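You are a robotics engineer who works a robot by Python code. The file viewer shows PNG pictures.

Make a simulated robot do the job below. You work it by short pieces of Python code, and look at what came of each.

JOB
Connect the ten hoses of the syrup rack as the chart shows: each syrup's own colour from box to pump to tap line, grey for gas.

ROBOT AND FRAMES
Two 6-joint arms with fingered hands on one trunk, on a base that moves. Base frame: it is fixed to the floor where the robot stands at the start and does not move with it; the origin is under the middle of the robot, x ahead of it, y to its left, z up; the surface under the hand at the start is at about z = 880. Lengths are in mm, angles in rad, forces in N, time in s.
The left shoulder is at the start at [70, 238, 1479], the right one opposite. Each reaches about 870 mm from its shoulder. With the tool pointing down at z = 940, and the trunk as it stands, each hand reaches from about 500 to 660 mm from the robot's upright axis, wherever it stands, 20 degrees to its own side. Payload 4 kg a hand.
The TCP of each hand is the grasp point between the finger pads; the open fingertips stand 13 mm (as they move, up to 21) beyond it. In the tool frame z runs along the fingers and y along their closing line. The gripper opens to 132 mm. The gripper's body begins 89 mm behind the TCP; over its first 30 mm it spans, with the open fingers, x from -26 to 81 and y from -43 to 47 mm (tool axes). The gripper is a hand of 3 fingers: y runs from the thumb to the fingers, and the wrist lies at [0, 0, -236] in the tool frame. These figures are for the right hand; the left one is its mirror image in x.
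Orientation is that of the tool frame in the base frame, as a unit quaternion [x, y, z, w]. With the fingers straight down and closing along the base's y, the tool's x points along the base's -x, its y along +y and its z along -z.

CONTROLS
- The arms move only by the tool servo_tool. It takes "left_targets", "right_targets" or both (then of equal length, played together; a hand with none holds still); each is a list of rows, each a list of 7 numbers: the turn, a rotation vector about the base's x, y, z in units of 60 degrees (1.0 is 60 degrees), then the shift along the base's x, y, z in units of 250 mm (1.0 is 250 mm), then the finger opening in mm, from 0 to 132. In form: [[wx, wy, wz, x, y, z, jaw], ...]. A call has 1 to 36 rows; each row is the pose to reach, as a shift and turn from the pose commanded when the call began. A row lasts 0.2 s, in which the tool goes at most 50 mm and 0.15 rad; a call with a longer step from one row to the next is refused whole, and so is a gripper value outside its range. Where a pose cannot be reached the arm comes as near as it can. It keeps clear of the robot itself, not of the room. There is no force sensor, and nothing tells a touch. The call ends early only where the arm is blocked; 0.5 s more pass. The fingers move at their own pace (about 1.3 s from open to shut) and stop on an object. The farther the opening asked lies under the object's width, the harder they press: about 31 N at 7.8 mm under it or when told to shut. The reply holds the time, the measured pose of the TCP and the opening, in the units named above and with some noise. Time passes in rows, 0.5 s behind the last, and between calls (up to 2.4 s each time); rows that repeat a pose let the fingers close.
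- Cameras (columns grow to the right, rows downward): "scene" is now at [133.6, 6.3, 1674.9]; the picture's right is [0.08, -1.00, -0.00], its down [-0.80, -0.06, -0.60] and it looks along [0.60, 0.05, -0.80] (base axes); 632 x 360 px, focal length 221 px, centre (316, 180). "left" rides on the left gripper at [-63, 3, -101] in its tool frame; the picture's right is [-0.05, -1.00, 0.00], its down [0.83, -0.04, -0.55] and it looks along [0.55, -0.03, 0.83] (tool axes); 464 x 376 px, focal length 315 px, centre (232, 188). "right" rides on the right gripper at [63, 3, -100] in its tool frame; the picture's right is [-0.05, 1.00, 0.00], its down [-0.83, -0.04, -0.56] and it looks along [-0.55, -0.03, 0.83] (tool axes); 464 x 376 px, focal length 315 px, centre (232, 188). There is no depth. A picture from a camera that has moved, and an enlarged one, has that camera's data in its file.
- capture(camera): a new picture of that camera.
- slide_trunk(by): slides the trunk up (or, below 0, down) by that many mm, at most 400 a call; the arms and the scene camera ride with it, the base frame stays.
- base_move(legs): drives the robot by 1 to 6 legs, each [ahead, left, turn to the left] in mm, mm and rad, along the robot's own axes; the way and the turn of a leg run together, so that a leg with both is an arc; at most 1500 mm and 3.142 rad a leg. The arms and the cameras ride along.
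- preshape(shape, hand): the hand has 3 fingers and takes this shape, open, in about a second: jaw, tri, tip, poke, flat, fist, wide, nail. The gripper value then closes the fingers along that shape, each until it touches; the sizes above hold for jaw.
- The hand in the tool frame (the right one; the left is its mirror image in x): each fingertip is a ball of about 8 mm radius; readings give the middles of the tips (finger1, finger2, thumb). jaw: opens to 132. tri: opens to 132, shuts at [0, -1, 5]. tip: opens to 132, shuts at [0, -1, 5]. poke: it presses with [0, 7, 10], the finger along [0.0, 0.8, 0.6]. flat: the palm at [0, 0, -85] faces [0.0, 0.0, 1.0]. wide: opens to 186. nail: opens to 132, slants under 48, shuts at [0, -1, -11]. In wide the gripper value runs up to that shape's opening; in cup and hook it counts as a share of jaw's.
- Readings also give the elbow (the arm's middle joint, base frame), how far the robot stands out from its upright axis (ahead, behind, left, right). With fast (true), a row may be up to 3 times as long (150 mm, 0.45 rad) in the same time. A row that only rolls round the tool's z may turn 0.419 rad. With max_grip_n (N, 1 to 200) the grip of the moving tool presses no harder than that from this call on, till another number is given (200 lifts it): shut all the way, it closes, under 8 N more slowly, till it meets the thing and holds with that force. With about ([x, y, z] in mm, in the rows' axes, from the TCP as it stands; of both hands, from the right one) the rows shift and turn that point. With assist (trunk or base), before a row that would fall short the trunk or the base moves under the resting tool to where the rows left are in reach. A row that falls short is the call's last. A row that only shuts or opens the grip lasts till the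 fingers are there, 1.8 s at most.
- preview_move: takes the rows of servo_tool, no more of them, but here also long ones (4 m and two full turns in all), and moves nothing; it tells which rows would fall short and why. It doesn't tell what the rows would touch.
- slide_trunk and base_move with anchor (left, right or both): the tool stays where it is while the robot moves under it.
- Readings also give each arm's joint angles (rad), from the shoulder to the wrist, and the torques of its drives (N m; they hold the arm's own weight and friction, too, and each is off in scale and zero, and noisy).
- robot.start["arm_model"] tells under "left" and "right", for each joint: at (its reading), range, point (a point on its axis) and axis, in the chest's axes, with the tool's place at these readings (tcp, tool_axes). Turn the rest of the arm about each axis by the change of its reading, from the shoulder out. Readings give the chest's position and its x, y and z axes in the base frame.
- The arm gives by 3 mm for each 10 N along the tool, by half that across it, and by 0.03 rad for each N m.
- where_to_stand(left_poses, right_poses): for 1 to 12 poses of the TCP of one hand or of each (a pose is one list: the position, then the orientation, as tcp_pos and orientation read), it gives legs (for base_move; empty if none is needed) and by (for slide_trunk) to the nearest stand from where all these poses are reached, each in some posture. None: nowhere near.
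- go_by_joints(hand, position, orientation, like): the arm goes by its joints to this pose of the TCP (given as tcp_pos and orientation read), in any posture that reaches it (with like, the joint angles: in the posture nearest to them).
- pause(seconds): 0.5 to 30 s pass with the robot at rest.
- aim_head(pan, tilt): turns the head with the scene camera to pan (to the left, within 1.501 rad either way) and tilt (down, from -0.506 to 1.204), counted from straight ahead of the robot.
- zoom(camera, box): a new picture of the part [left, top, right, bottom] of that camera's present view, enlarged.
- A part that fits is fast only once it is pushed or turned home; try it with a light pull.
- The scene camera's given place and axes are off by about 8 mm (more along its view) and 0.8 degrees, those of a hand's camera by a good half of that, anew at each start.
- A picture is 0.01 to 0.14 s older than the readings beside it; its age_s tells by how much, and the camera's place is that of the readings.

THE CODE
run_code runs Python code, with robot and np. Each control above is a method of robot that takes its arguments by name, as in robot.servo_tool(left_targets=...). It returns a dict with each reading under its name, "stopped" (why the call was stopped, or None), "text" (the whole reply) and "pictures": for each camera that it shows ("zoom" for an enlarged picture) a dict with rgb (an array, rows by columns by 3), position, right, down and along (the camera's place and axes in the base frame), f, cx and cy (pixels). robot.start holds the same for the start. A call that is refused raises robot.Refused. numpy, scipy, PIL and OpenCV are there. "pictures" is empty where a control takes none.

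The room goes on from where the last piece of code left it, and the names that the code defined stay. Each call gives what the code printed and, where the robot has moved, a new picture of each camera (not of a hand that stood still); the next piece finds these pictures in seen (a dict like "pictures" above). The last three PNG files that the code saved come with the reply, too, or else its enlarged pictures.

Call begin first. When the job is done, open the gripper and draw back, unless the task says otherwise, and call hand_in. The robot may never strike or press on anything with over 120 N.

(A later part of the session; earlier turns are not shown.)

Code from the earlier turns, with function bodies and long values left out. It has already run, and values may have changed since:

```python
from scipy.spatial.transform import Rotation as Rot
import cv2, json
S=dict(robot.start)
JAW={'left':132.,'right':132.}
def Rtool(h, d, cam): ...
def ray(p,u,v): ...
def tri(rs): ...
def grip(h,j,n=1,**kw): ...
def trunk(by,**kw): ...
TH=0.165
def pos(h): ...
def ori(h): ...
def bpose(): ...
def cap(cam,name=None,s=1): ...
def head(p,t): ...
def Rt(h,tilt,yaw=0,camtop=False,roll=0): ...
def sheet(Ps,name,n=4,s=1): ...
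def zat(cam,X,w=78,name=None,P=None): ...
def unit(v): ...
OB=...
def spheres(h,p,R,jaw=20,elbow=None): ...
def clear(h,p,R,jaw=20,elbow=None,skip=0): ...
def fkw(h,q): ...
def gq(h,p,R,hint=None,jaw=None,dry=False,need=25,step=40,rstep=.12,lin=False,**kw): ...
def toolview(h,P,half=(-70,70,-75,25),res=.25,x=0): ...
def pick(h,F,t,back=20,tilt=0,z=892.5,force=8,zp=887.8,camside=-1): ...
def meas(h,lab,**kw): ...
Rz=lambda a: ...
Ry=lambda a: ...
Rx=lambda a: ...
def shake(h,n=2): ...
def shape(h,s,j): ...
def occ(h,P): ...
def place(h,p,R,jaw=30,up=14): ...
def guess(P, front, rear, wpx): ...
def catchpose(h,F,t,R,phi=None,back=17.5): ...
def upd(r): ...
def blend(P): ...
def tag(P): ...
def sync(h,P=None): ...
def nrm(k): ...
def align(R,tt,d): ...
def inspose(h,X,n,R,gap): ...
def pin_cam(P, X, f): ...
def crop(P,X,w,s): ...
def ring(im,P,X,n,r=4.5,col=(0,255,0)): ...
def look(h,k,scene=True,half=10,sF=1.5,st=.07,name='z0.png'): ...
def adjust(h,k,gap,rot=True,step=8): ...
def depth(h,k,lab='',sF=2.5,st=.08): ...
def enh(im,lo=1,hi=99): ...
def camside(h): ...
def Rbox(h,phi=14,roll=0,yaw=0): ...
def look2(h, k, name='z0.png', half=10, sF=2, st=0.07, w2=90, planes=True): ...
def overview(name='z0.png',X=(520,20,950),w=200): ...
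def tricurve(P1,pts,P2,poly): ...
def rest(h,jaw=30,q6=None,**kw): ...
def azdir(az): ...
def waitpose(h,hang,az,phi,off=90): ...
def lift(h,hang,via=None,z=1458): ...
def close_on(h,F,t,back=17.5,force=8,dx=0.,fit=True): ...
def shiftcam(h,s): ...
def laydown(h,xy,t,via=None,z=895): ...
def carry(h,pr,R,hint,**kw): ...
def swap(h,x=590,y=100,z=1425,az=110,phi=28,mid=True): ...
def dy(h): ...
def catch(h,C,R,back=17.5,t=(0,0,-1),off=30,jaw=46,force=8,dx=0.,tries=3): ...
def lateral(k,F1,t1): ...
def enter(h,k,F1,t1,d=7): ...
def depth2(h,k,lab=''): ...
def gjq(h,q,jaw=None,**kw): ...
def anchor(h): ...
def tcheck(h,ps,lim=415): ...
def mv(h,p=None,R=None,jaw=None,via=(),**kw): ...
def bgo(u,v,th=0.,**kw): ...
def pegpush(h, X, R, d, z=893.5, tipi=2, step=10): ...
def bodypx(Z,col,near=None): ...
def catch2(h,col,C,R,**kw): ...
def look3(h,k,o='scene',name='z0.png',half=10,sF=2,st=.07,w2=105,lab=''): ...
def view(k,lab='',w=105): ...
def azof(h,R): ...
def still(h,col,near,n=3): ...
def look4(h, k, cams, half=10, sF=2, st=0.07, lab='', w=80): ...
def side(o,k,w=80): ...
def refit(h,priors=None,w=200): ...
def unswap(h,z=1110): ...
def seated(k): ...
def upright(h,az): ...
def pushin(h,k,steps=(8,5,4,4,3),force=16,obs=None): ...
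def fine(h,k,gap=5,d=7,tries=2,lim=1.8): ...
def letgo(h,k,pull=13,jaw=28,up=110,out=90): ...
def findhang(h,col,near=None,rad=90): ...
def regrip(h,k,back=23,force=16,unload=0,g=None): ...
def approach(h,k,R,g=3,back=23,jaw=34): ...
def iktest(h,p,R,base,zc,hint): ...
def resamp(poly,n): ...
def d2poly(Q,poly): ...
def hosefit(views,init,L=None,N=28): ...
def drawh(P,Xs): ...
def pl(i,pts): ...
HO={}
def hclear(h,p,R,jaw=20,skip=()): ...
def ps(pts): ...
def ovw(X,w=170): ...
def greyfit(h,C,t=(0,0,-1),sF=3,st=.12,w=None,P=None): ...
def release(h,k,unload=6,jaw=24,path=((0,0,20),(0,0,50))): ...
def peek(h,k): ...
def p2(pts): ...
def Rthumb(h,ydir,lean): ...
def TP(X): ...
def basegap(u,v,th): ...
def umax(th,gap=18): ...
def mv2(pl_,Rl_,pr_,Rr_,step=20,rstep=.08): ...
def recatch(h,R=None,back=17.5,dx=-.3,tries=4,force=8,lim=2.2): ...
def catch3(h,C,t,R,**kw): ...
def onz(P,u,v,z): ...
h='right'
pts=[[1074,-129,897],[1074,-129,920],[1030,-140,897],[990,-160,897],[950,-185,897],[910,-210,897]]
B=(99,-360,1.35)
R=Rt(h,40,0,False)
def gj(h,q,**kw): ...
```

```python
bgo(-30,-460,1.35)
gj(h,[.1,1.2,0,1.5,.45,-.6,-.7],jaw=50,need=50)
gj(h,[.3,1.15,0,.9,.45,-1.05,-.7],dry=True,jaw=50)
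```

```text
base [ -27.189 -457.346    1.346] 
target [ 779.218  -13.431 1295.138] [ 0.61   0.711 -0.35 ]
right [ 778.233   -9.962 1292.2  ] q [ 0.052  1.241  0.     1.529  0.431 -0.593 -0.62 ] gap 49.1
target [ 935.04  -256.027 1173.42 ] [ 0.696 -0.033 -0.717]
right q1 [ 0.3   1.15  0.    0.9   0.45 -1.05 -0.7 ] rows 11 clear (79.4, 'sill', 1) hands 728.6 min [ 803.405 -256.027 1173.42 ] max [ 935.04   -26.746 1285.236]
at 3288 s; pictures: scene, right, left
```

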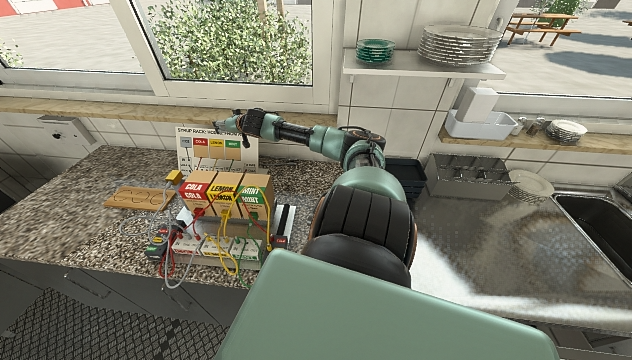

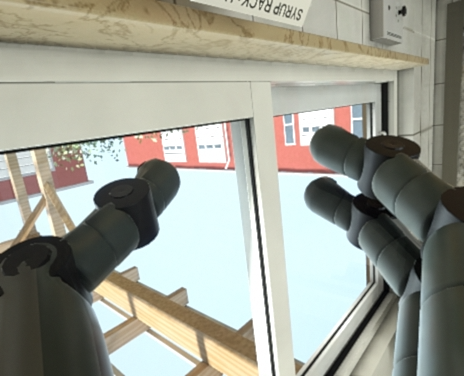

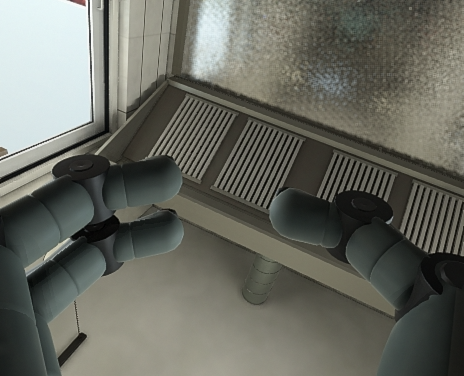

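```python
R=Rt(h,40,0,False)
gq(h,[940,-240,1180],R,hint=[.3,1.15,0,.9,.45,-1.05,-.7],need=50)
print(S['right_elbow'],S['left_elbow'],S['stands out'])
trunk(-120); print(pos(h),pos('left'))
trunk(-110); print(pos(h),pos('left'),S['right_elbow'])
head(-1.15,.55)
sheet([cap(h)['rgb']],'z0.png',1)
```

```text
right [ 942.42  -241.576 1180.8  ] q [ 0.494  1.112  0.     0.77   0.454 -1.073 -0.82 ] gap 49.2
[583.8, -325.9, 1366.9] [-325.6, -434.9, 1195.4] [536.0, 261.0, 444.0, 923.0]
chest [47.5, -455.5, 1357.6] None
[ 939.773 -241.642 1063.3  ] [-153.697  115.615 1156.2  ]
chest [48.8, -455.2, 1245.8] None
[ 939.888 -240.951  954.3  ] [-154.832  114.284 1046.6  ] [581.0, -321.5, 1136.3]
at 3296 s; pictures: scene, right, left, z0.png
```

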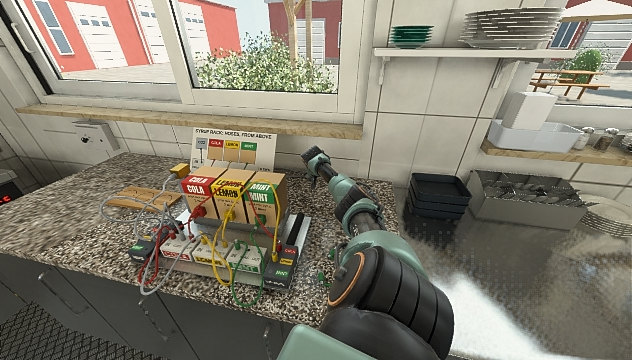

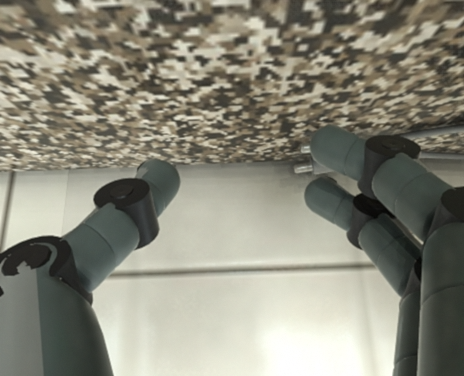

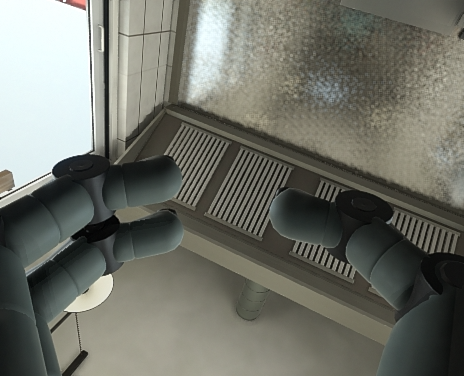

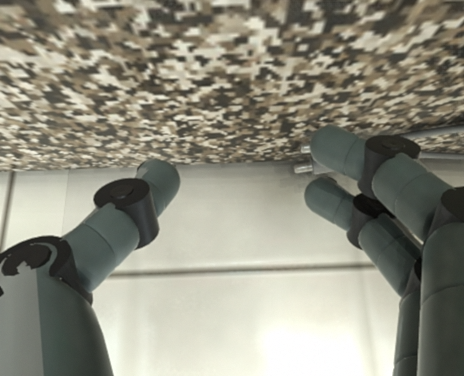

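```python
bgo(50,-385,1.35)
print(pos(h),S['right_elbow'],clear(h,pos(h),ori(h),50,np.array(S['right_elbow'])))
Ph=cap(h); Ps=zat('scene',np.array([1060,-140,890.]),90)
Zh=zat(h,np.array([1060,-140,890.]),240)
sheet([Zh['rgb'],Ps['rgb']],'z0.png',2)
```

```text
base [  49.969 -387.876    1.356] 
[1015.369 -165.728  952.5  ] [645.5, -236.9, 1137.4] (30.8, 'boxes', 21)
Traceback (most recent call last):
  File "code414", line 5, in <module>
    sheet([Zh['rgb'],Ps['rgb']],'z0.png',2)
    ~~~~~^^^^^^^^^^^^^^^^^^^^^^^^^^^^^^^^^^
  File "code13", line 11, in sheet
    im=np.vstack([np.hstack(ims[i:i+n]) for i in range(0,len(ims),n)])
                  ~~~~~~~~~^^^^^^^^^^^^
ValueError: all the input array dimensions except for the concatenation axis must match exactly, but along dimension 0, the array at index 0 has size 376 and the array at index 1 has size 360
at 3298 s; pictures: scene, right, left, 5009_zoom.png, 5011_zoom.png
```

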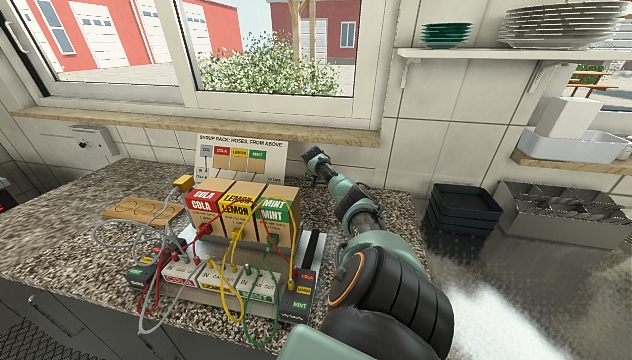

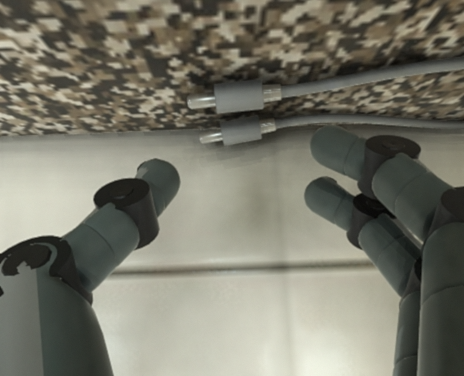

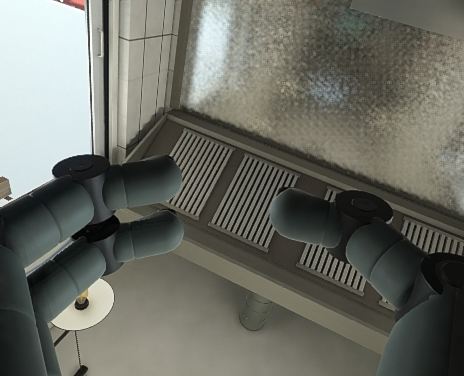

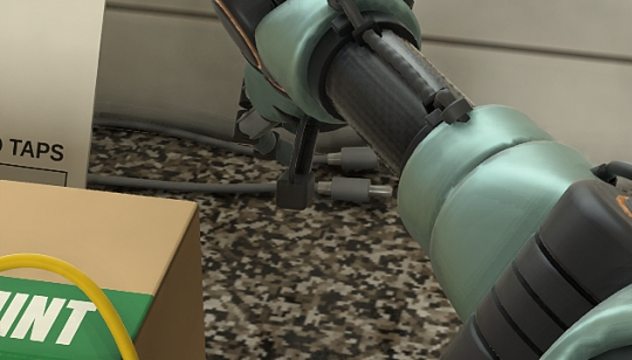

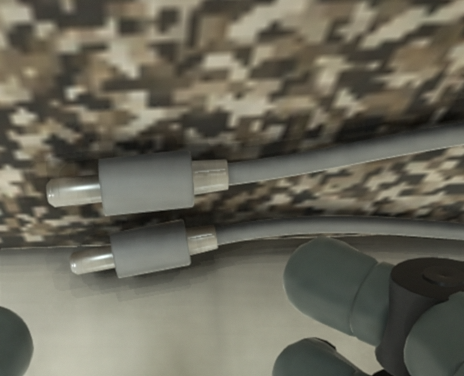

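```python
for nm,px,z in [('front face',(101,187),888),('front back',(192,178),888),('tip',(48,192),888),('ferr',(228,175),888),('strand',(350,155),885),('strand',(460,135),883),('b front',(114,252),888),('b back',(188,243),888),('b strand',(330,225),885),('wall',(20,247),880)]:
    print(nm,onz(Zh,*px,z))
print(tri([ray(Zh,147,183),ray(Ps,350,190)]),tri([ray(Zh,151,248),ray(Ps,357,157)]))
R=Rt(h,40,0,False)
for B in ((97,-385,1.35),(97,-420,1.35),(104,-420,1.39),(97,-350,1.35)):
  for p in ([1072,-140,897],[1072,-150,897],[1030,-150,897],[990,-160,897]):
    q,e,el=iktest(h,np.array(p,float),R,B,1225,[.5,1.1,0,.6,.6,-1,-1]); C,r=spheres(h,np.array(p,float),R,50,el)
    b=np.array(OB['boxes'],float); d=np.linalg.norm(np.maximum(np.maximum(b[0::2]-C,C-b[1::2]),0),axis=1)-r
    Y=resamp(HO['yT'],80); dd=(np.linalg.norm(C[:,None]-Y[None],axis=-1)-r[:,None]-3).min()
    print(B,p,q,e,el,'box',d.min().round(),'yT',dd.round())
```

```text
front face [1059.125 -178.658  888.   ]
front back [1056.779 -151.882  888.   ]
tip [1060.394 -194.63   888.   ]
ferr [1056.162 -141.486  888.   ]
strand [1053.794 -106.657  885.   ]
strand [1049.865  -76.99   883.   ]
b front [1102.534 -177.54   888.   ]
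b back [1098.18  -150.819  888.   ]
b strand [1095.534 -100.818  885.   ]
wall [1110.747 -213.852  880.   ]
(array([1054.095, -165.248,  889.625]), [0.83, 0.83]) (array([1087.873, -164.081,  894.613]), [0.29, 0.29])
(97, -385, 1.35) [1072, -140, 897] [ 0.92  0.94  0.    0.3   0.13 -0.86 -0.95] 0.0 [ 635. -265. 1135.] box 24.0 yT 54.0
(97, -385, 1.35) [1072, -150, 897] [ 0.8   0.97  0.    0.43  0.22 -0.92 -0.93] 0.0 [ 636. -284. 1121.] box 34.0 yT 66.0
(97, -385, 1.35) [1030, -150, 897] [ 0.35  1.08  0.    0.92  0.44 -1.11 -0.66] 0.0 [ 637. -356. 1093.] box 48.0 yT 108.0
(97, -385, 1.35) [990, -160, 897] [ 0.01  1.24  0.    1.21  0.61 -1.13 -0.38] 0.0 [ 647. -409. 1121.] box 43.0 yT 129.0
(97, -420, 1.35) [1072, -140, 897] [ 1.05  0.89  0.    0.19 -0.01 -0.79 -0.92] 9.8 [ 629. -276. 1150.] box 30.0 yT 69.0
(97, -420, 1.35) [1072, -150, 897] [ 1.04  0.9   0.    0.19  0.01 -0.8  -0.93] 6.7 [ 631. -280. 1150.] box 36.0 yT 73.0
(97, -420, 1.35) [1030, -150, 897] [ 0.57  0.96  0.    0.79  0.27 -1.11 -0.73] 0.0 [ 628. -345. 1087.] box 45.0 yT 97.0
(97, -420, 1.35) [990, -160, 897] [ 0.26  1.07  0.    1.12  0.42 -1.21 -0.52] 0.0 [ 634. -402. 1085.] box 40.0 yT 121.0
(104, -420, 1.39) [1072, -140, 897] [ 1.02  0.93  0.    0.19  0.03 -0.81 -0.92] 2.3 [ 636. -268. 1151.] box 29.0 yT 64.0
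(104, -420, 1.39) [1072, -150, 897] [ 0.91  0.95  0.    0.3   0.12 -0.87 -0.92] 0.0 [ 638. -282. 1136.] box 36.0 yT 70.0
(104, -420, 1.39) [1030, -150, 897] [ 0.4   1.06  0.    0.88  0.39 -1.12 -0.65] 0.0 [ 641. -360. 1091.] box 50.0 yT 112.0
(104, -420, 1.39) [990, -160, 897] [ 0.07  1.2   0.    1.18  0.56 -1.17 -0.39] 0.0 [ 651. -414. 1111.] box 43.0 yT 132.0
(97, -350, 1.35) [1072, -140, 897] [ 0.6   1.04  0.    0.59  0.37 -0.96 -0.88] 0.0 [ 640. -285. 1109.] box 30.0 yT 64.0
(97, -350, 1.35) [1072, -150, 897] [ 0.53  1.07  0.    0.64  0.43 -0.97 -0.87] 0.0 [ 642. -299. 1108.] box 41.0 yT 77.0
(97, -350, 1.35) [1030, -150, 897] [ 0.11  1.21  0.    1.02  0.63 -1.05 -0.55] 0.0 [ 647. -363. 1117.] box 52.0 yT 117.0
(97, -350, 1.35) [990, -160, 897] [-0.48  1.57  0.    1.27  0.93 -0.88 -0.11] 3.2 [ 663. -382. 1211.] box 43.0 yT 135.0
at 3298 s; pictures: none, as the robot has not moved
```

```python
def st_(h):
    el=np.array(S[h+'_elbow']); C,r=spheres(h,pos(h),ori(h),JAW[h],el); out={}
    for n_ in ('boxes','sill','wall','chart','counter'):
        b=np.array(OB[n_],float); d=np.linalg.norm(np.maximum(np.maximum(b[0::2]-C,C-b[1::2]),0),axis=1)-r; out[n_]=(round(float(d.min()),1),int(d.argmin()))
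    print('tcp',pos(h),'q',S[h+'_joint angles'],'elbow',el,out,'chest z',S['chest position'][2])
mv(h,[985,-185,945],R,jaw=36,step=15,quiet=True); st_(h)
bgo(95,-368,1.35); st_(h)
trunk(-20); st_(h)
mv(h,[1072,-142,922],R,step=12,quiet=True); st_(h)
Zh=zat(h,np.array([1060,-140,890.]),300)
sheet([Zh['rgb']],'z0.png',1)
```

```text
tcp [ 985.402 -183.142  944.8  ] q [0.058, 1.295, 0.0, 1.058, 0.707, -1.066, -0.531] elbow [ 663.8 -296.1 1161. ] {'boxes': (50.1, 20), 'sill': (85.1, 19), 'wall': (99.2, 1), 'chart': (82.6, 4), 'counter': (45.2, 0)} chest z 1247.1
base [  97.724 -365.313    1.345] 
tcp [1032.615 -168.701  944.4  ] q [0.058, 1.295, 0.0, 1.058, 0.707, -1.068, -0.529] elbow [ 705.8 -273.9 1160.7] {'boxes': (62.1, 21), 'sill': (38.0, 19), 'wall': (51.8, 1), 'chart': (76.4, 4), 'counter': (44.7, 0)} chest z 1245.1
chest [156.1, -346.1, 1226.5] None
tcp [1032.369 -169.572  924.4  ] q [0.054, 1.295, 0.0, 1.061, 0.707, -1.066, -0.527] elbow [ 705.4 -275.4 1142.4] {'boxes': (53.4, 21), 'sill': (43.7, 19), 'wall': (52.1, 1), 'chart': (77.1, 4), 'counter': (24.8, 0)} chest z 1226.5
tcp [1071.13  -141.355  922.   ] q [0.679, 1.037, 0.0, 0.599, 0.316, -1.018, -0.894] elbow [ 680.6 -181.5 1118.5] {'boxes': (-16.4, 22), 'sill': (14.4, 19), 'wall': (13.4, 1), 'chart': (53.6, 16), 'counter': (22.3, 0)} chest z 1226.6
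at 3303 s; pictures: scene, right, left, z0.png
```

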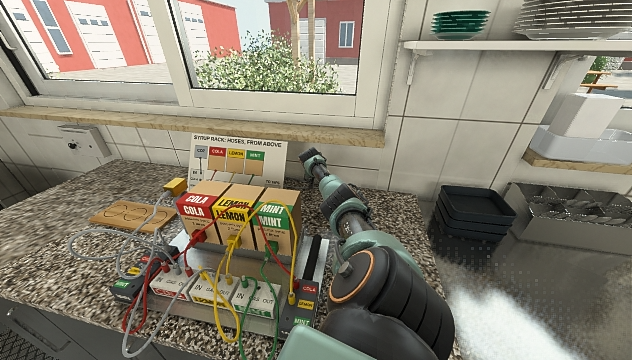

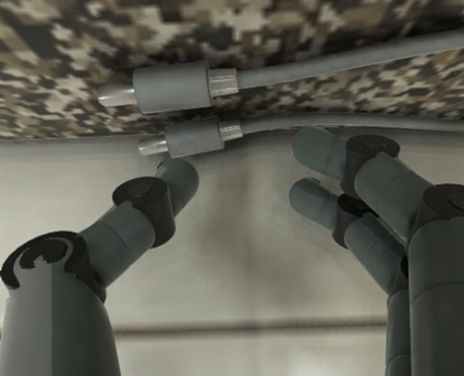

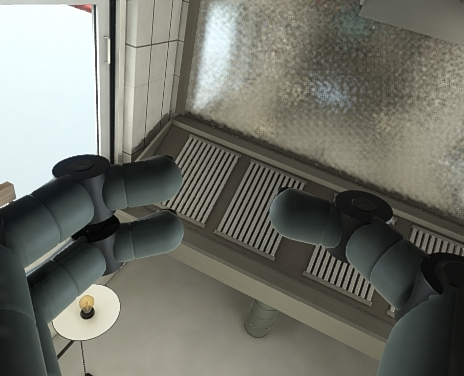

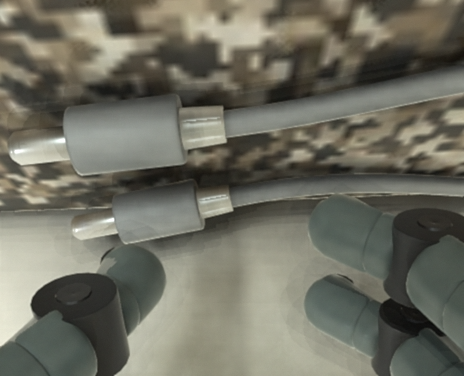

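```python
def st_(h):
    el=Rot.from_euler('z',-TH).apply(np.array(S[h+'_elbow'])); C,r=spheres(h,pos(h),ori(h),JAW[h],el); out={}
    for n_ in ('boxes','sill','wall','chart','counter'):
        b=np.array(OB[n_],float); d=np.linalg.norm(np.maximum(np.maximum(b[0::2]-C,C-b[1::2]),0),axis=1)-r; out[n_]=(round(float(d.min()),1),int(d.argmin()))
    print('tcp',pos(h),'q',S[h+'_joint angles'],'elbow',el,out,'tau',S[h+'_joint torques'][:4])
st_(h)
for nm,px,z in [('front body',(125,134),888),('strand',(350,105),885),('back body',(160,212),888)]: print(nm,onz(Zh,*px,z))
mv(h,[1076,-141,910],R,step=6,quiet=True); st_(h); a=cap(h)['rgb']
mv(h,[1075,-141,900.5],R,step=4,quiet=True); st_(h); b=cap(h)['rgb']
mv(h,[1040,-143,900.5],R,step=6,quiet=True); st_(h); c=cap(h)['rgb']
sheet([a,b,c],'z0.png',3)
```

```text
tcp [1071.13  -141.355  922.   ] q [0.679, 1.037, 0.0, 0.599, 0.316, -1.018, -0.894] elbow [ 641.545 -290.825 1118.5  ] {'boxes': (36.7, 21), 'sill': (14.4, 19), 'wall': (13.4, 1), 'chart': (53.6, 16), 'counter': (22.3, 0)} tau [8.52, 13.72, 0.44, 4.92]
front body [1054.829 -165.19   888.   ]
strand [1052.924 -112.434  885.   ]
back body [1098.071 -163.791  888.   ]
tcp [1075.01  -141.799  909.6  ] q [0.763, 1.011, 0.0, 0.475, 0.279, -0.941, -0.948] elbow [ 636.874 -276.868 1123.1  ] {'boxes': (31.2, 21), 'sill': (23.0, 19), 'wall': (9.7, 1), 'chart': (57.1, 16), 'counter': (10.2, 0)} tau [8.8, 12.89, 0.46, 5.28]
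tcp [1075.437 -141.667  901.9  ] q [0.771, 1.0, 0.0, 0.443, 0.269, -0.909, -0.948] elbow [ 638.188 -273.843 1123.5  ] {'boxes': (29.4, 21), 'sill': (30.3, 19), 'wall': (9.2, 1), 'chart': (57.7, 16), 'counter': (2.6, 0)} tau [7.52, 11.85, 0.5, 3.5]
tcp [1042.722 -142.099  901.4  ] q [0.403, 1.082, 0.0, 0.838, 0.443, -1.072, -0.726] elbow [ 637.934 -331.991 1099.5  ] {'boxes': (45.4, 21), 'sill': (47.6, 19), 'wall': (41.9, 1), 'chart': (55.0, 16), 'counter': (1.7, 0)} tau [4.91, 11.83, 0.45, 2.73]
at 3308 s; pictures: scene, right, z0.png
```

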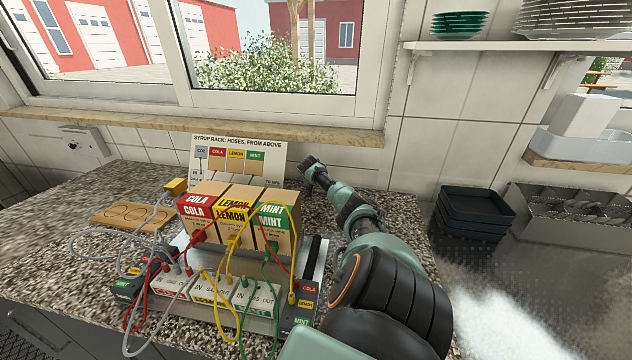

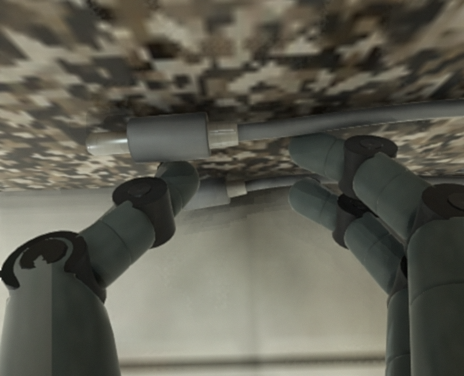

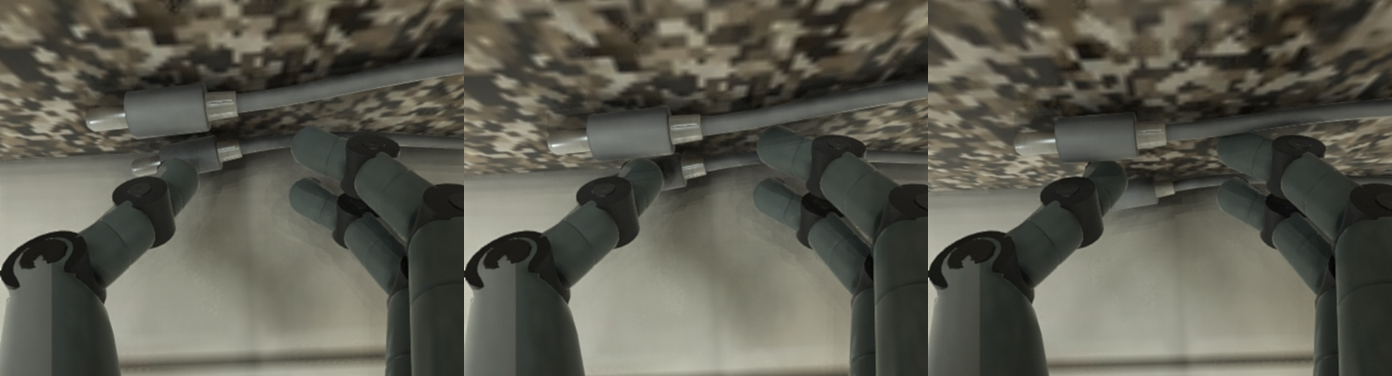

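```python
mv(h,[1012,-148,900.5],R,step=6,quiet=True); st_(h); a=cap(h)['rgb']
b0=bpose(); bgo(b0[0]-40,b0[1]-10,b0[2]); st_(h); b=cap(h)['rgb']
b0=bpose(); bgo(b0[0]-35,b0[1]-10,b0[2]); st_(h); c=cap(h)['rgb']
sheet([a,b,c,cv2.resize(zat('scene',np.array([1000,-120,890.]),90)['rgb'],(660,376))],'z0.png',4)
```

```text
tcp [1011.207 -147.496  900.8  ] q [0.099, 1.206, 0.0, 1.1, 0.595, -1.103, -0.485] elbow [ 643.843 -379.913 1117.4  ] {'boxes': (41.1, 20), 'sill': (73.6, 19), 'wall': (73.3, 1), 'chart': (49.2, 4), 'counter': (1.3, 0)} tau [3.85, 12.07, 0.44, 1.17]
base [  53.847 -377.37     1.343] 
tcp [ 971.128 -158.057  901.7  ] q [0.098, 1.208, 0.0, 1.1, 0.6, -1.103, -0.489] elbow [ 606.657 -389.535 1116.5  ] {'boxes': (24.2, 16), 'sill': (108.3, 19), 'wall': (113.4, 1), 'chart': (57.6, 4), 'counter': (2.2, 0)} tau [3.41, 13.33, 0.45, 1.55]
base [  21.791 -389.063    1.348] 
tcp [ 937.494 -168.879  901.2  ] q [0.099, 1.208, 0.0, 1.1, 0.6, -1.101, -0.49] elbow [ 570.277 -398.583 1116.6  ] {'boxes': (-6.1, 16), 'sill': (140.1, 19), 'wall': (147.0, 1), 'chart': (68.4, 4), 'counter': (1.8, 0)} tau [5.81, 15.8, 0.47, 1.77]
at 3312 s; pictures: scene, right, left
```

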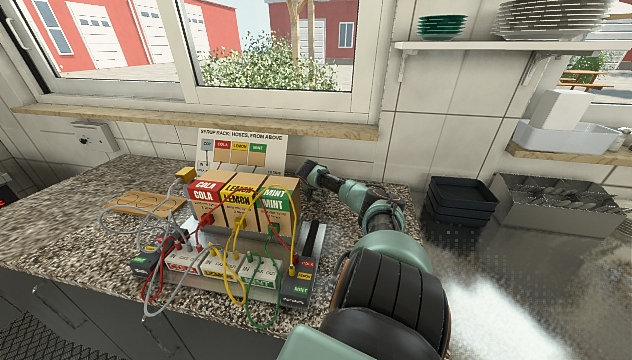

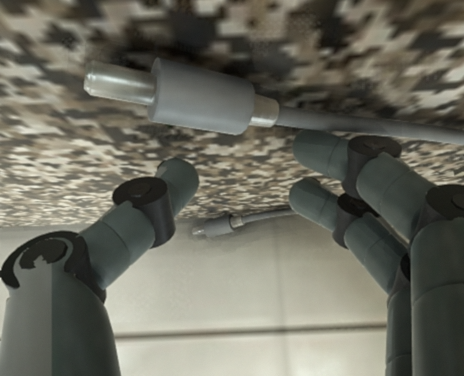

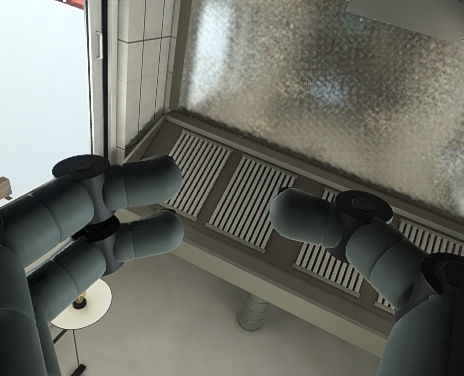

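```python
Za=zat('scene',np.array([760,-160,1060.]),110)
mv(h,pos(h)+[12,-2,22],R,step=8,quiet=True); st_(h); Ph1=cap(h)
mv(h,pos(h)+[5,-50,40],R,step=12,quiet=True); st_(h)
Zb=zat('scene',np.array([760,-160,1060.]),110)
sheet([Za['rgb'],Zb['rgb']],'z0.png',2)
P=overview('z1.png',X=(980,-130,880),w=130)
```

```text
tcp [ 949.775 -170.62   922.5  ] q [0.159, 1.225, 0.0, 1.063, 0.618, -1.122, -0.553] elbow [ 573.104 -393.174 1124.6  ] {'boxes': (9.1, 16), 'sill': (123.1, 19), 'wall': (134.7, 1), 'chart': (70.1, 4), 'counter': (23.0, 0)} tau [6.57, 17.58, 0.48, 2.26]
Traceback (most recent call last):
  File "code419", line 3, in <module>
    mv(h,pos(h)+[5,-50,40],R,step=12,quiet=True); st_(h)
    ~~^^^^^^^^^^^^^^^^^^^^^^^^^^^^^^^^^^^^^^^^^^
  File "code125", line 14, in mv
    tcheck(h,[np.array(w[0],float) for w in list(via)+[(p,)] if w[0] is not None]+[pos(h)]); return _mv0(h,p,R,jaw,via=via,**kw)
                                                                                                    ~~~~^^^^^^^^^^^^^^^^^^^^^^^^
  File "code19", line 38, in mv
    if 'every row is in reach' not in t: raise Short(t.split('\n')[0])
                                         ^^^^^^^^^^^^^^^^^^^^^^^^^^^^^
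Short: right hand would fall short: row 4, 5, 6 (row 4: the arm can't take that pose from this posture; short by 6.0 mm and 0.0 rad; the last pose is in reach with the trunk moved by 100.0 mm; with assist the robot looks for a place from which the rows are in reach)
at 3313 s; pictures: scene, right, 5043_zoom.png
```

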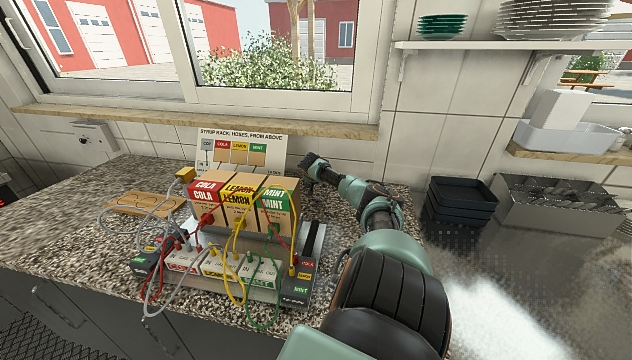

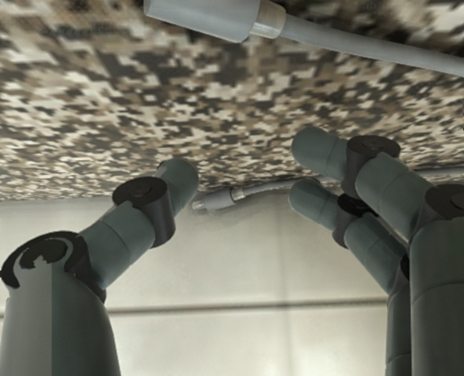

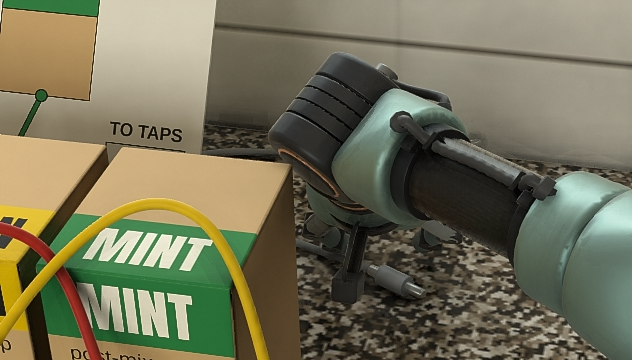

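```python
trunk(110); st_(h)
b0=bpose(); bgo(b0[0],b0[1]-90,b0[2]); st_(h)
P=overview('z1.png',X=(980,-130,880),w=130)
```

```text
chest [85.8, -378.9, 1335.9] None
tcp [ 950.268 -170.094 1031.4  ] q [0.155, 1.227, 0.0, 1.063, 0.62, -1.122, -0.552] elbow [ 571.97  -395.114 1231.9  ] {'boxes': (70.4, 17), 'sill': (80.4, 3), 'wall': (134.2, 1), 'chart': (69.5, 4), 'counter': (131.9, 0)} tau [7.07, 18.07, 0.46, 2.37]
base [  21.131 -481.308    1.348] 
tcp [ 950.232 -261.631 1032.4  ] q [0.15, 1.23, 0.0, 1.068, 0.623, -1.117, -0.555] elbow [ 573.446 -484.267 1235.7  ] {'boxes': (122.4, 17), 'sill': (80.4, 3), 'wall': (134.6, 1), 'chart': (161.4, 5), 'counter': (132.9, 0)} tau [6.97, 17.34, 0.44, 2.5]
at 3317 s; pictures: scene, right, left, z1.png
```

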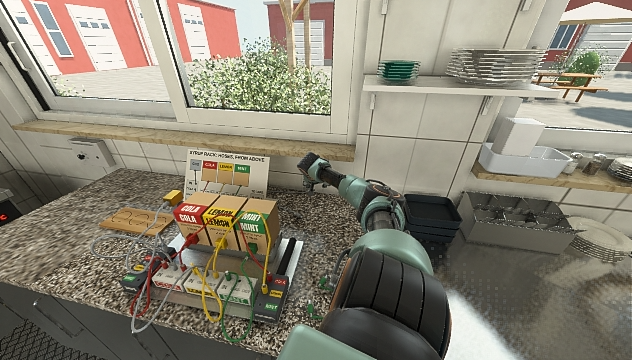

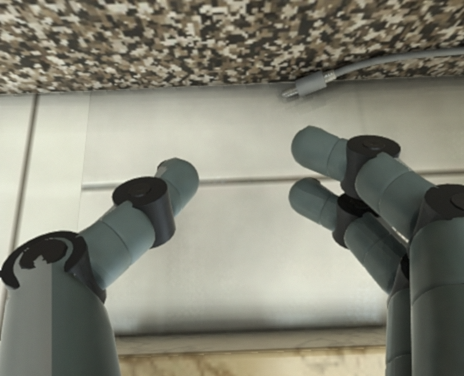

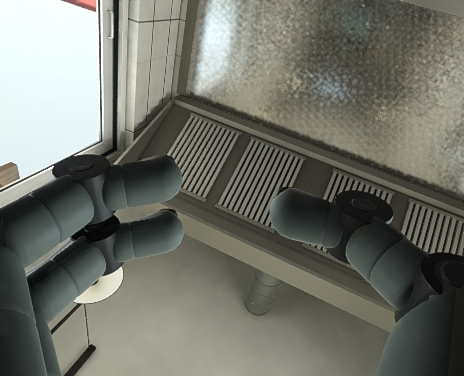

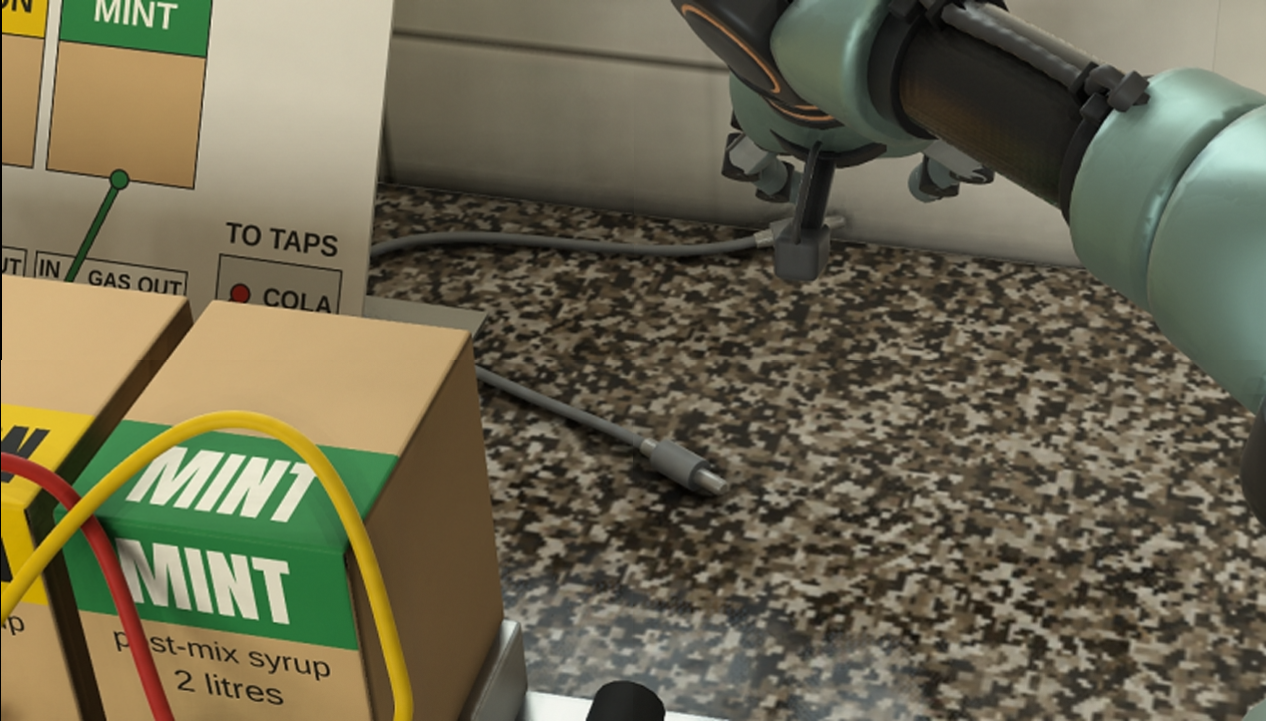

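```python
for nm,px,z in [('body',(678,462),888),('tip',(724,488),888),('ferr',(640,443),888),('strand',(600,424),886),('strand',(540,398),884),('strand',(485,374),883),('foot',(487,312),882),('far',(400,245),883),('far',(650,250),883)]:
    print(nm,onz(P,*px,z))
X1=onz(P,590,420,885); d1=unit(onz(P,485,374,883)-onz(P,640,443,888)); d1[2]=0; d1=unit(d1); print(X1,d1)
for B in ((97,-365,1.35),(97,-330,1.35),(83,-300,1.25),(108,-400,1.4)):
  for zc in (1180,1230):
    for c_ in (-d1,d1):
        Rv=Rtool(h,(0,0,-1),c_); q,e,el=iktest(h,np.array([X1[0],X1[1],877]),Rv,B,zc,[.5,1.1,0,.6,.5,-1.5,0]); print(B,zc,q,e,el,clear(h,[X1[0],X1[1],877],Rv,20,el,skip=9))
```

```text
body [ 898.392 -177.062  888.   ]
tip [ 884.577 -203.572  888.   ]
ferr [ 908.348 -155.052  888.   ]
strand [ 920.626 -130.701  886.   ]
strand [936.541 -93.973 884.   ]
strand [950.747 -59.461 883.   ]
foot [1002.597  -41.753  882.   ]
far [1051.214   26.949  883.   ]
far [1073.601 -111.891  883.   ]
[ 923.758 -124.463  885.   ] [0.405 0.914 0.   ]
(97, -365, 1.35) 1180 [ 0.82  1.04  0.    0.61  0.63 -1.71 -2.17] 0.0 [ 646. -275. 1092.] (3.5, 'counter', 9)
(97, -365, 1.35) 1180 [ 0.83  1.04  0.    0.61  0.63 -1.71  0.97] 0.0 [ 646. -275. 1093.] (3.5, 'counter', 9)
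(97, -365, 1.35) 1230 [ 0.82  1.    0.    0.49  0.61 -1.59 -2.21] 0.0 [ 640. -264. 1134.] (3.5, 'counter', 9)
(97, -365, 1.35) 1230 [ 0.83  1.    0.    0.48  0.6  -1.58  0.93] 0.0 [ 640. -264. 1134.] (3.5, 'counter', 9)
(97, -330, 1.35) 1180 [ 0.58  1.16  0.    0.76  0.89 -1.71 -2.11] 0.0 [ 653. -287. 1090.] (3.5, 'counter', 9)
(97, -330, 1.35) 1180 [ 0.58  1.16  0.    0.76  0.89 -1.71  1.03] 0.0 [ 653. -287. 1090.] (3.5, 'counter', 9)
(97, -330, 1.35) 1230 [ 0.56  1.1   0.    0.67  0.86 -1.6  -2.15] 0.0 [ 646. -277. 1123.] (3.5, 'counter', 9)
(97, -330, 1.35) 1230 [ 0.56  1.1   0.    0.67  0.85 -1.6   0.99] 0.0 [ 646. -277. 1123.] (3.5, 'counter', 9)
(83, -300, 1.25) 1180 [ 0.85  1.01  0.    0.62  0.6  -1.72 -2.25] 0.0 [ 635. -254. 1090.] (3.5, 'counter', 9)
(83, -300, 1.25) 1180 [ 0.86  1.01  0.    0.62  0.59 -1.72  0.89] 0.0 [ 635. -254. 1091.] (3.5, 'counter', 9)
(83, -300, 1.25) 1230 [ 0.85  0.96  0.    0.49  0.57 -1.59 -2.29] 0.0 [ 631. -244. 1132.] (3.5, 'counter', 9)
(83, -300, 1.25) 1230 [ 0.85  0.96  0.    0.49  0.57 -1.59  0.85] 0.0 [ 631. -243. 1132.] (3.5, 'counter', 9)
(108, -400, 1.4) 1180 [ 0.8   1.06  0.    0.62  0.66 -1.71 -2.12] 0.0 [ 653. -288. 1092.] (3.5, 'counter', 9)
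(108, -400, 1.4) 1180 [ 0.81  1.06  0.    0.62  0.65 -1.71  1.02] 0.0 [ 653. -287. 1093.] (3.5, 'counter', 9)
(108, -400, 1.4) 1230 [ 0.8   1.01  0.    0.5   0.63 -1.59 -2.16] 0.0 [ 647. -277. 1133.] (3.5, 'counter', 9)
(108, -400, 1.4) 1230 [ 0.8   1.01  0.    0.49  0.63 -1.59  0.98] 0.0 [ 647. -277. 1133.] (3.5, 'counter', 9)
at 3317 s; pictures: none, as the robot has not moved
```

```python
Rv=Rtool(h,(0,0,-1),-d1)
gq(h,[846,-259,1000],Rv,hint=[.7,1.05,0,.6,.7,-1.6,-2.15],need=40,lin=True)
shape(h,'nail',22); st_(h)
bgo(97,-350,1.35); st_(h)
trunk(-70); st_(h)
Ph=cap(h)
sheet([Ph['rgb']],'z0.png',1)
```

```text
right [ 845.674 -256.994 1000.5  ] q [ 0.628  1.086  0.     0.689  0.801 -1.655 -2.131] gap 35.4
tcp [ 845.937 -257.241 1000.4  ] q [0.627, 1.086, 0.0, 0.691, 0.801, -1.655, -2.129] elbow [ 570.641 -415.269 1231.6  ] {'boxes': (82.2, 5), 'sill': (133.1, 10), 'wall': (198.3, 10), 'chart': (163.6, 19), 'counter': (107.4, 1)} tau [8.38, 14.21, 0.49, 4.16]
base [  97.359 -347.41     1.352] 
tcp [ 919.863 -120.121 1000.3  ] q [0.616, 1.091, 0.0, 0.698, 0.813, -1.651, -2.126] elbow [ 641.839 -283.575 1231.5  ] {'boxes': (111.4, 4), 'sill': (63.9, 11), 'wall': (124.4, 10), 'chart': (26.9, 19), 'counter': (107.3, 0)} tau [7.95, 14.74, 0.48, 4.3]
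chest [154.1, -325.6, 1265.4] None
tcp [ 920.422 -121.025  929.7  ] q [0.618, 1.091, 0.0, 0.7, 0.813, -1.653, -2.126] elbow [ 644.864 -283.065 1164.6  ] {'boxes': (62.0, 21), 'sill': (54.7, 16), 'wall': (123.8, 10), 'chart': (27.8, 19), 'counter': (36.7, 0)} tau [8.62, 13.93, 0.44, 3.84]
at 3327 s; pictures: scene, right, left, z0.png
```

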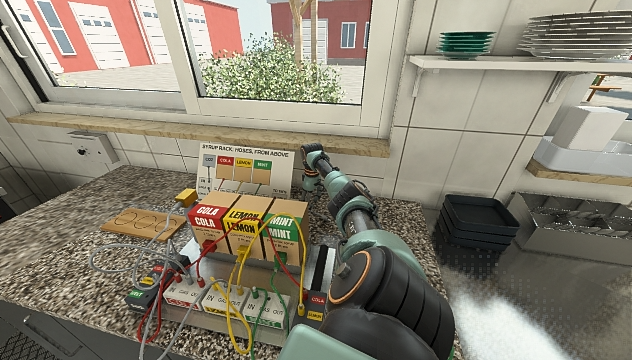

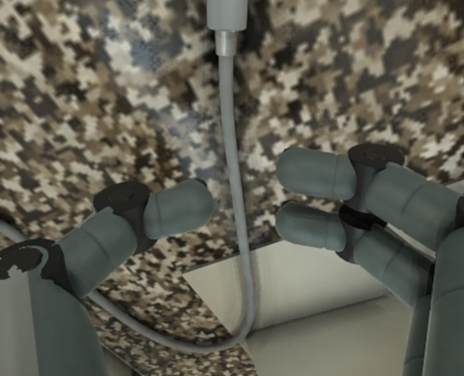

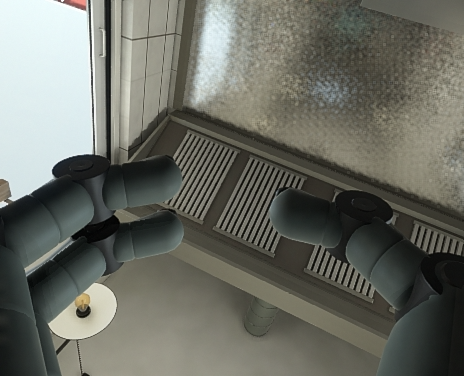

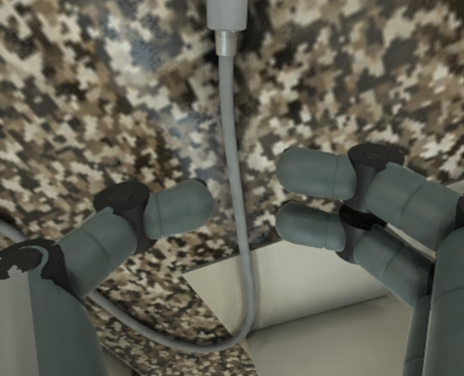

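```python
A_=[onz(Ph,*px,z) for px,z in [((226,55),888),((228,120),886),((236,180),884),((244,250),884)]]
print(np.array(A_))
X1=A_[1]+(A_[2]-A_[1])*.25; d1=A_[2]-A_[0]; d1[2]=0; d1=unit(d1); print(X1,d1)
Rv=Rtool(h,(0,0,-1),-d1)
trunk(-25)
mv(h,[X1[0],X1[1],890],Rv,step=10,quiet=True); st_(h); a=cap(h)['rgb']
mv(h,[X1[0],X1[1],877.5],Rv,step=5,quiet=True); st_(h); b=cap(h)['rgb']
grip(h,0,2,max_grip_n=6); print(S[h+'_finger_gap'],S[h+'_fingertips'])
mv(h,pos(h)+[-2,-4,24],Rv,step=8,quiet=True); c=cap(h)['rgb']; print(S[h+'_finger_gap'],S[h+'_fingertips'])
sheet([a,b,c],'z0.png',3)
```

```text
[[ 909.29  -158.393  888.   ]
 [ 922.287 -131.333  886.   ]
 [ 934.735  -97.523  884.   ]
 [ 954.082  -46.935  884.   ]]
[ 925.399 -122.88   885.5  ] [0.386 0.923 0.   ]
chest [153.1, -324.7, 1243.9] None
tcp [ 925.782 -122.323  891.5  ] q [0.707, 1.049, 0.0, 0.569, 0.723, -1.602, -2.21] elbow [ 644.023 -267.414 1142.4  ] {'boxes': (37.7, 21), 'sill': (48.2, 16), 'wall': (118.1, 10), 'chart': (28.9, 19), 'counter': (-1.5, 0)} tau [8.28, 13.86, 0.46, 4.64]
tcp [ 925.667 -121.797  877.2  ] q [0.712, 1.035, 0.0, 0.529, 0.712, -1.567, -2.225] elbow [ 641.672 -266.921 1137.9  ] {'boxes': (31.2, 21), 'sill': (47.7, 16), 'wall': (118.1, 10), 'chart': (28.4, 19), 'counter': (-8.0, 0)} tau [8.77, 12.6, 0.44, 4.78]
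0.2 [[11.6, 4.9, -9.9], [-12.2, 5.9, -10.2], [0.0, -11.2, -11.3]]
0.2 [[11.7, 5.5, -9.5], [-12.2, 5.9, -10.2], [0.0, -11.2, -11.3]]
at 3334 s; pictures: scene, right, left, z0.png
```

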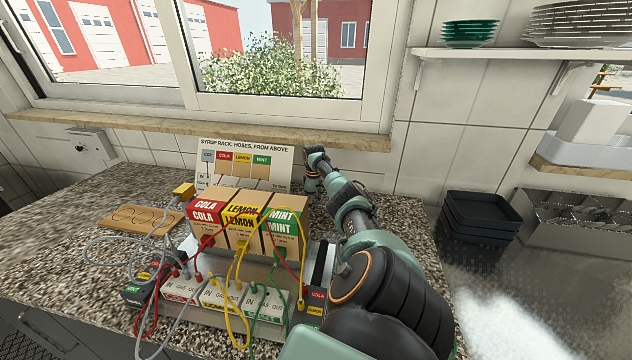

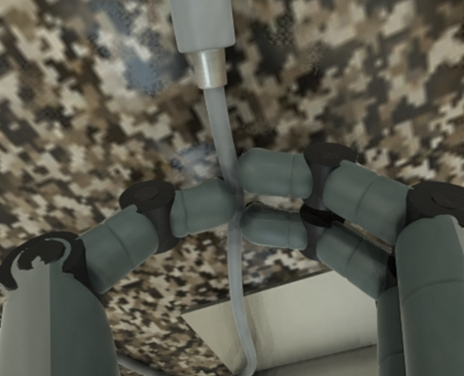

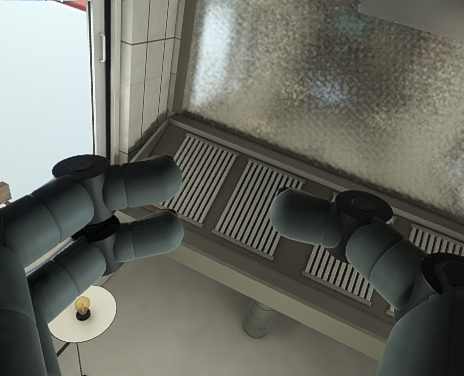

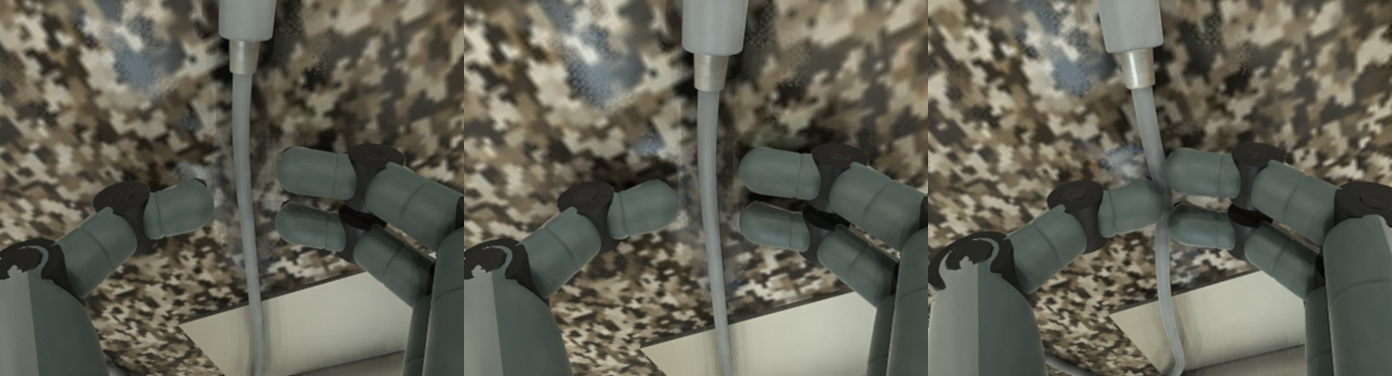

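```python
trunk(15)
bgo(60,-490,1.35); st_(h); a=cap(h)['rgb']; s1=ovw(np.array([950,-200,880.]),150)
bgo(-40,-600,1.35); st_(h); b=cap(h)['rgb']; s2=ovw(np.array([900,-260,880.]),170)
sheet([a,b],'z0.png',2); sheet([s1,s2],'z1.png',2)
```

```text
chest [155.0, -325.4, 1254.8] None
base [  58.04  -493.435    1.351] 
tcp [ 886.398 -272.392  914.9  ] q [0.639, 1.086, 0.0, 0.658, 0.794, -1.641, -2.168] elbow [ 606.696 -429.484 1152.7  ] {'boxes': (124.7, 5), 'sill': (87.2, 16), 'wall': (161.3, 10), 'chart': (178.8, 19), 'counter': (21.9, 1)} tau [8.18, 14.48, 0.52, 4.24]
base [ -41.109 -599.997    1.353] 
tcp [ 787.183 -381.782  916.6  ] q [0.637, 1.086, 0.0, 0.658, 0.794, -1.641, -2.168] elbow [ 508.911 -534.55  1151.5  ] {'boxes': (179.0, 19), 'sill': (186.4, 16), 'wall': (260.5, 10), 'chart': (288.4, 19), 'counter': (23.6, 1)} tau [8.77, 14.19, 0.45, 3.93]
at 3354 s; pictures: scene, right, left, z0.png, z1.png
```

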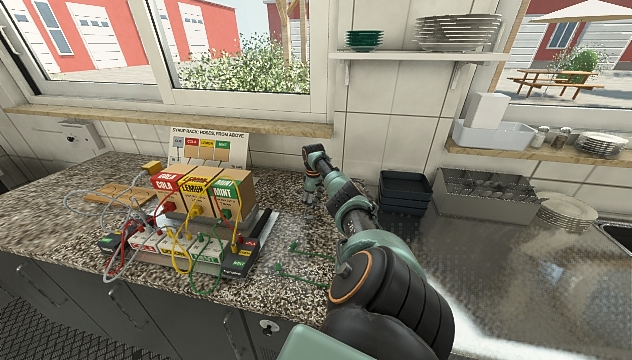

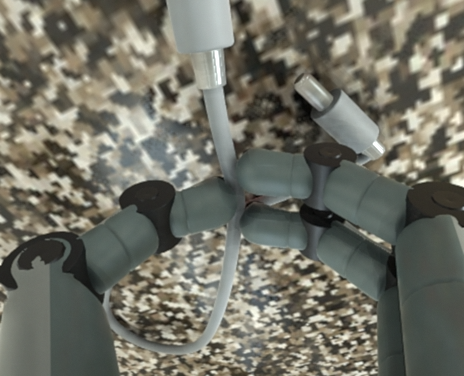

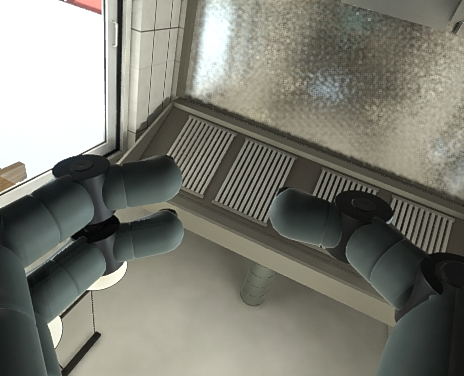

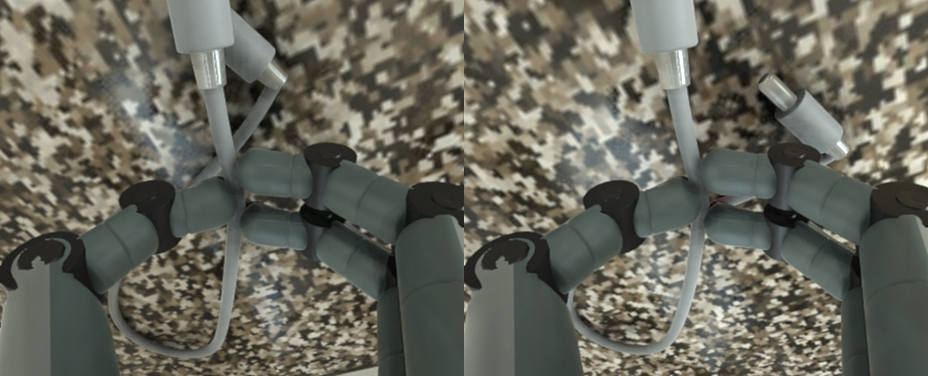

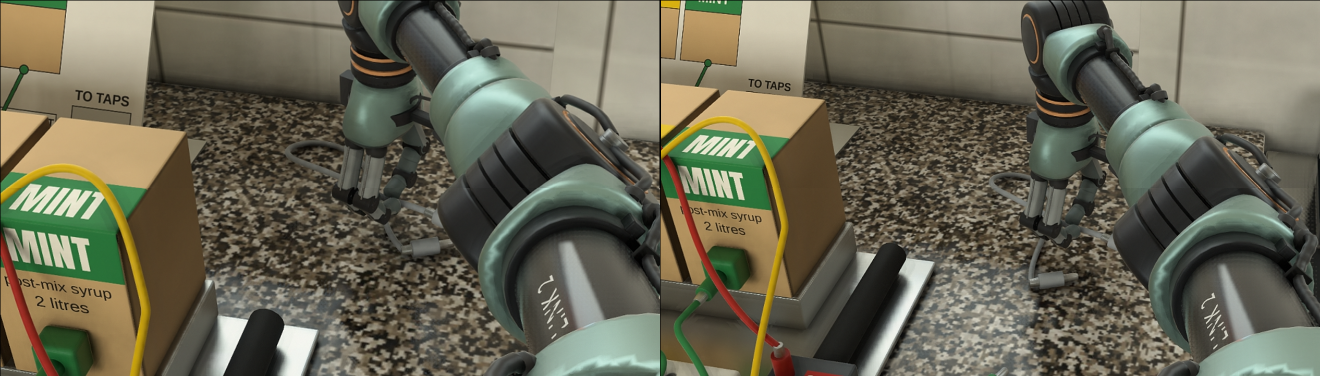

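```python
p0=pos(h).copy()
mv(h,[p0[0]-15,p0[1]-5,879],Rv,step=10,quiet=True)
grip(h,24,2,max_grip_n=8); a=cap(h)['rgb']
mv(h,pos(h)+[0,0,30],Rv,step=10,quiet=True); b=cap(h)['rgb']
trunk(45)
b0=bpose(); bgo(b0[0]+25,b0[1]+50,b0[2]); st_(h)
Ph=cap(h)
sheet([a,b,Ph['rgb']],'z0.png',3)
```

```text
chest [60.7, -595.7, 1298.9] None
base [ -14.484 -546.645    1.352] 
tcp [ 798.289 -335.781  953.5  ] q [0.4, 1.154, 0.0, 0.853, 0.997, -1.611, -2.044] elbow [ 533.7   -521.444 1193.9  ] {'boxes': (140.7, 5), 'sill': (180.9, 16), 'wall': (245.5, 10), 'chart': (241.9, 19), 'counter': (60.3, 0)} tau [7.06, 16.54, 0.44, 3.4]
at 3361 s; pictures: scene, right, left, z0.png
```

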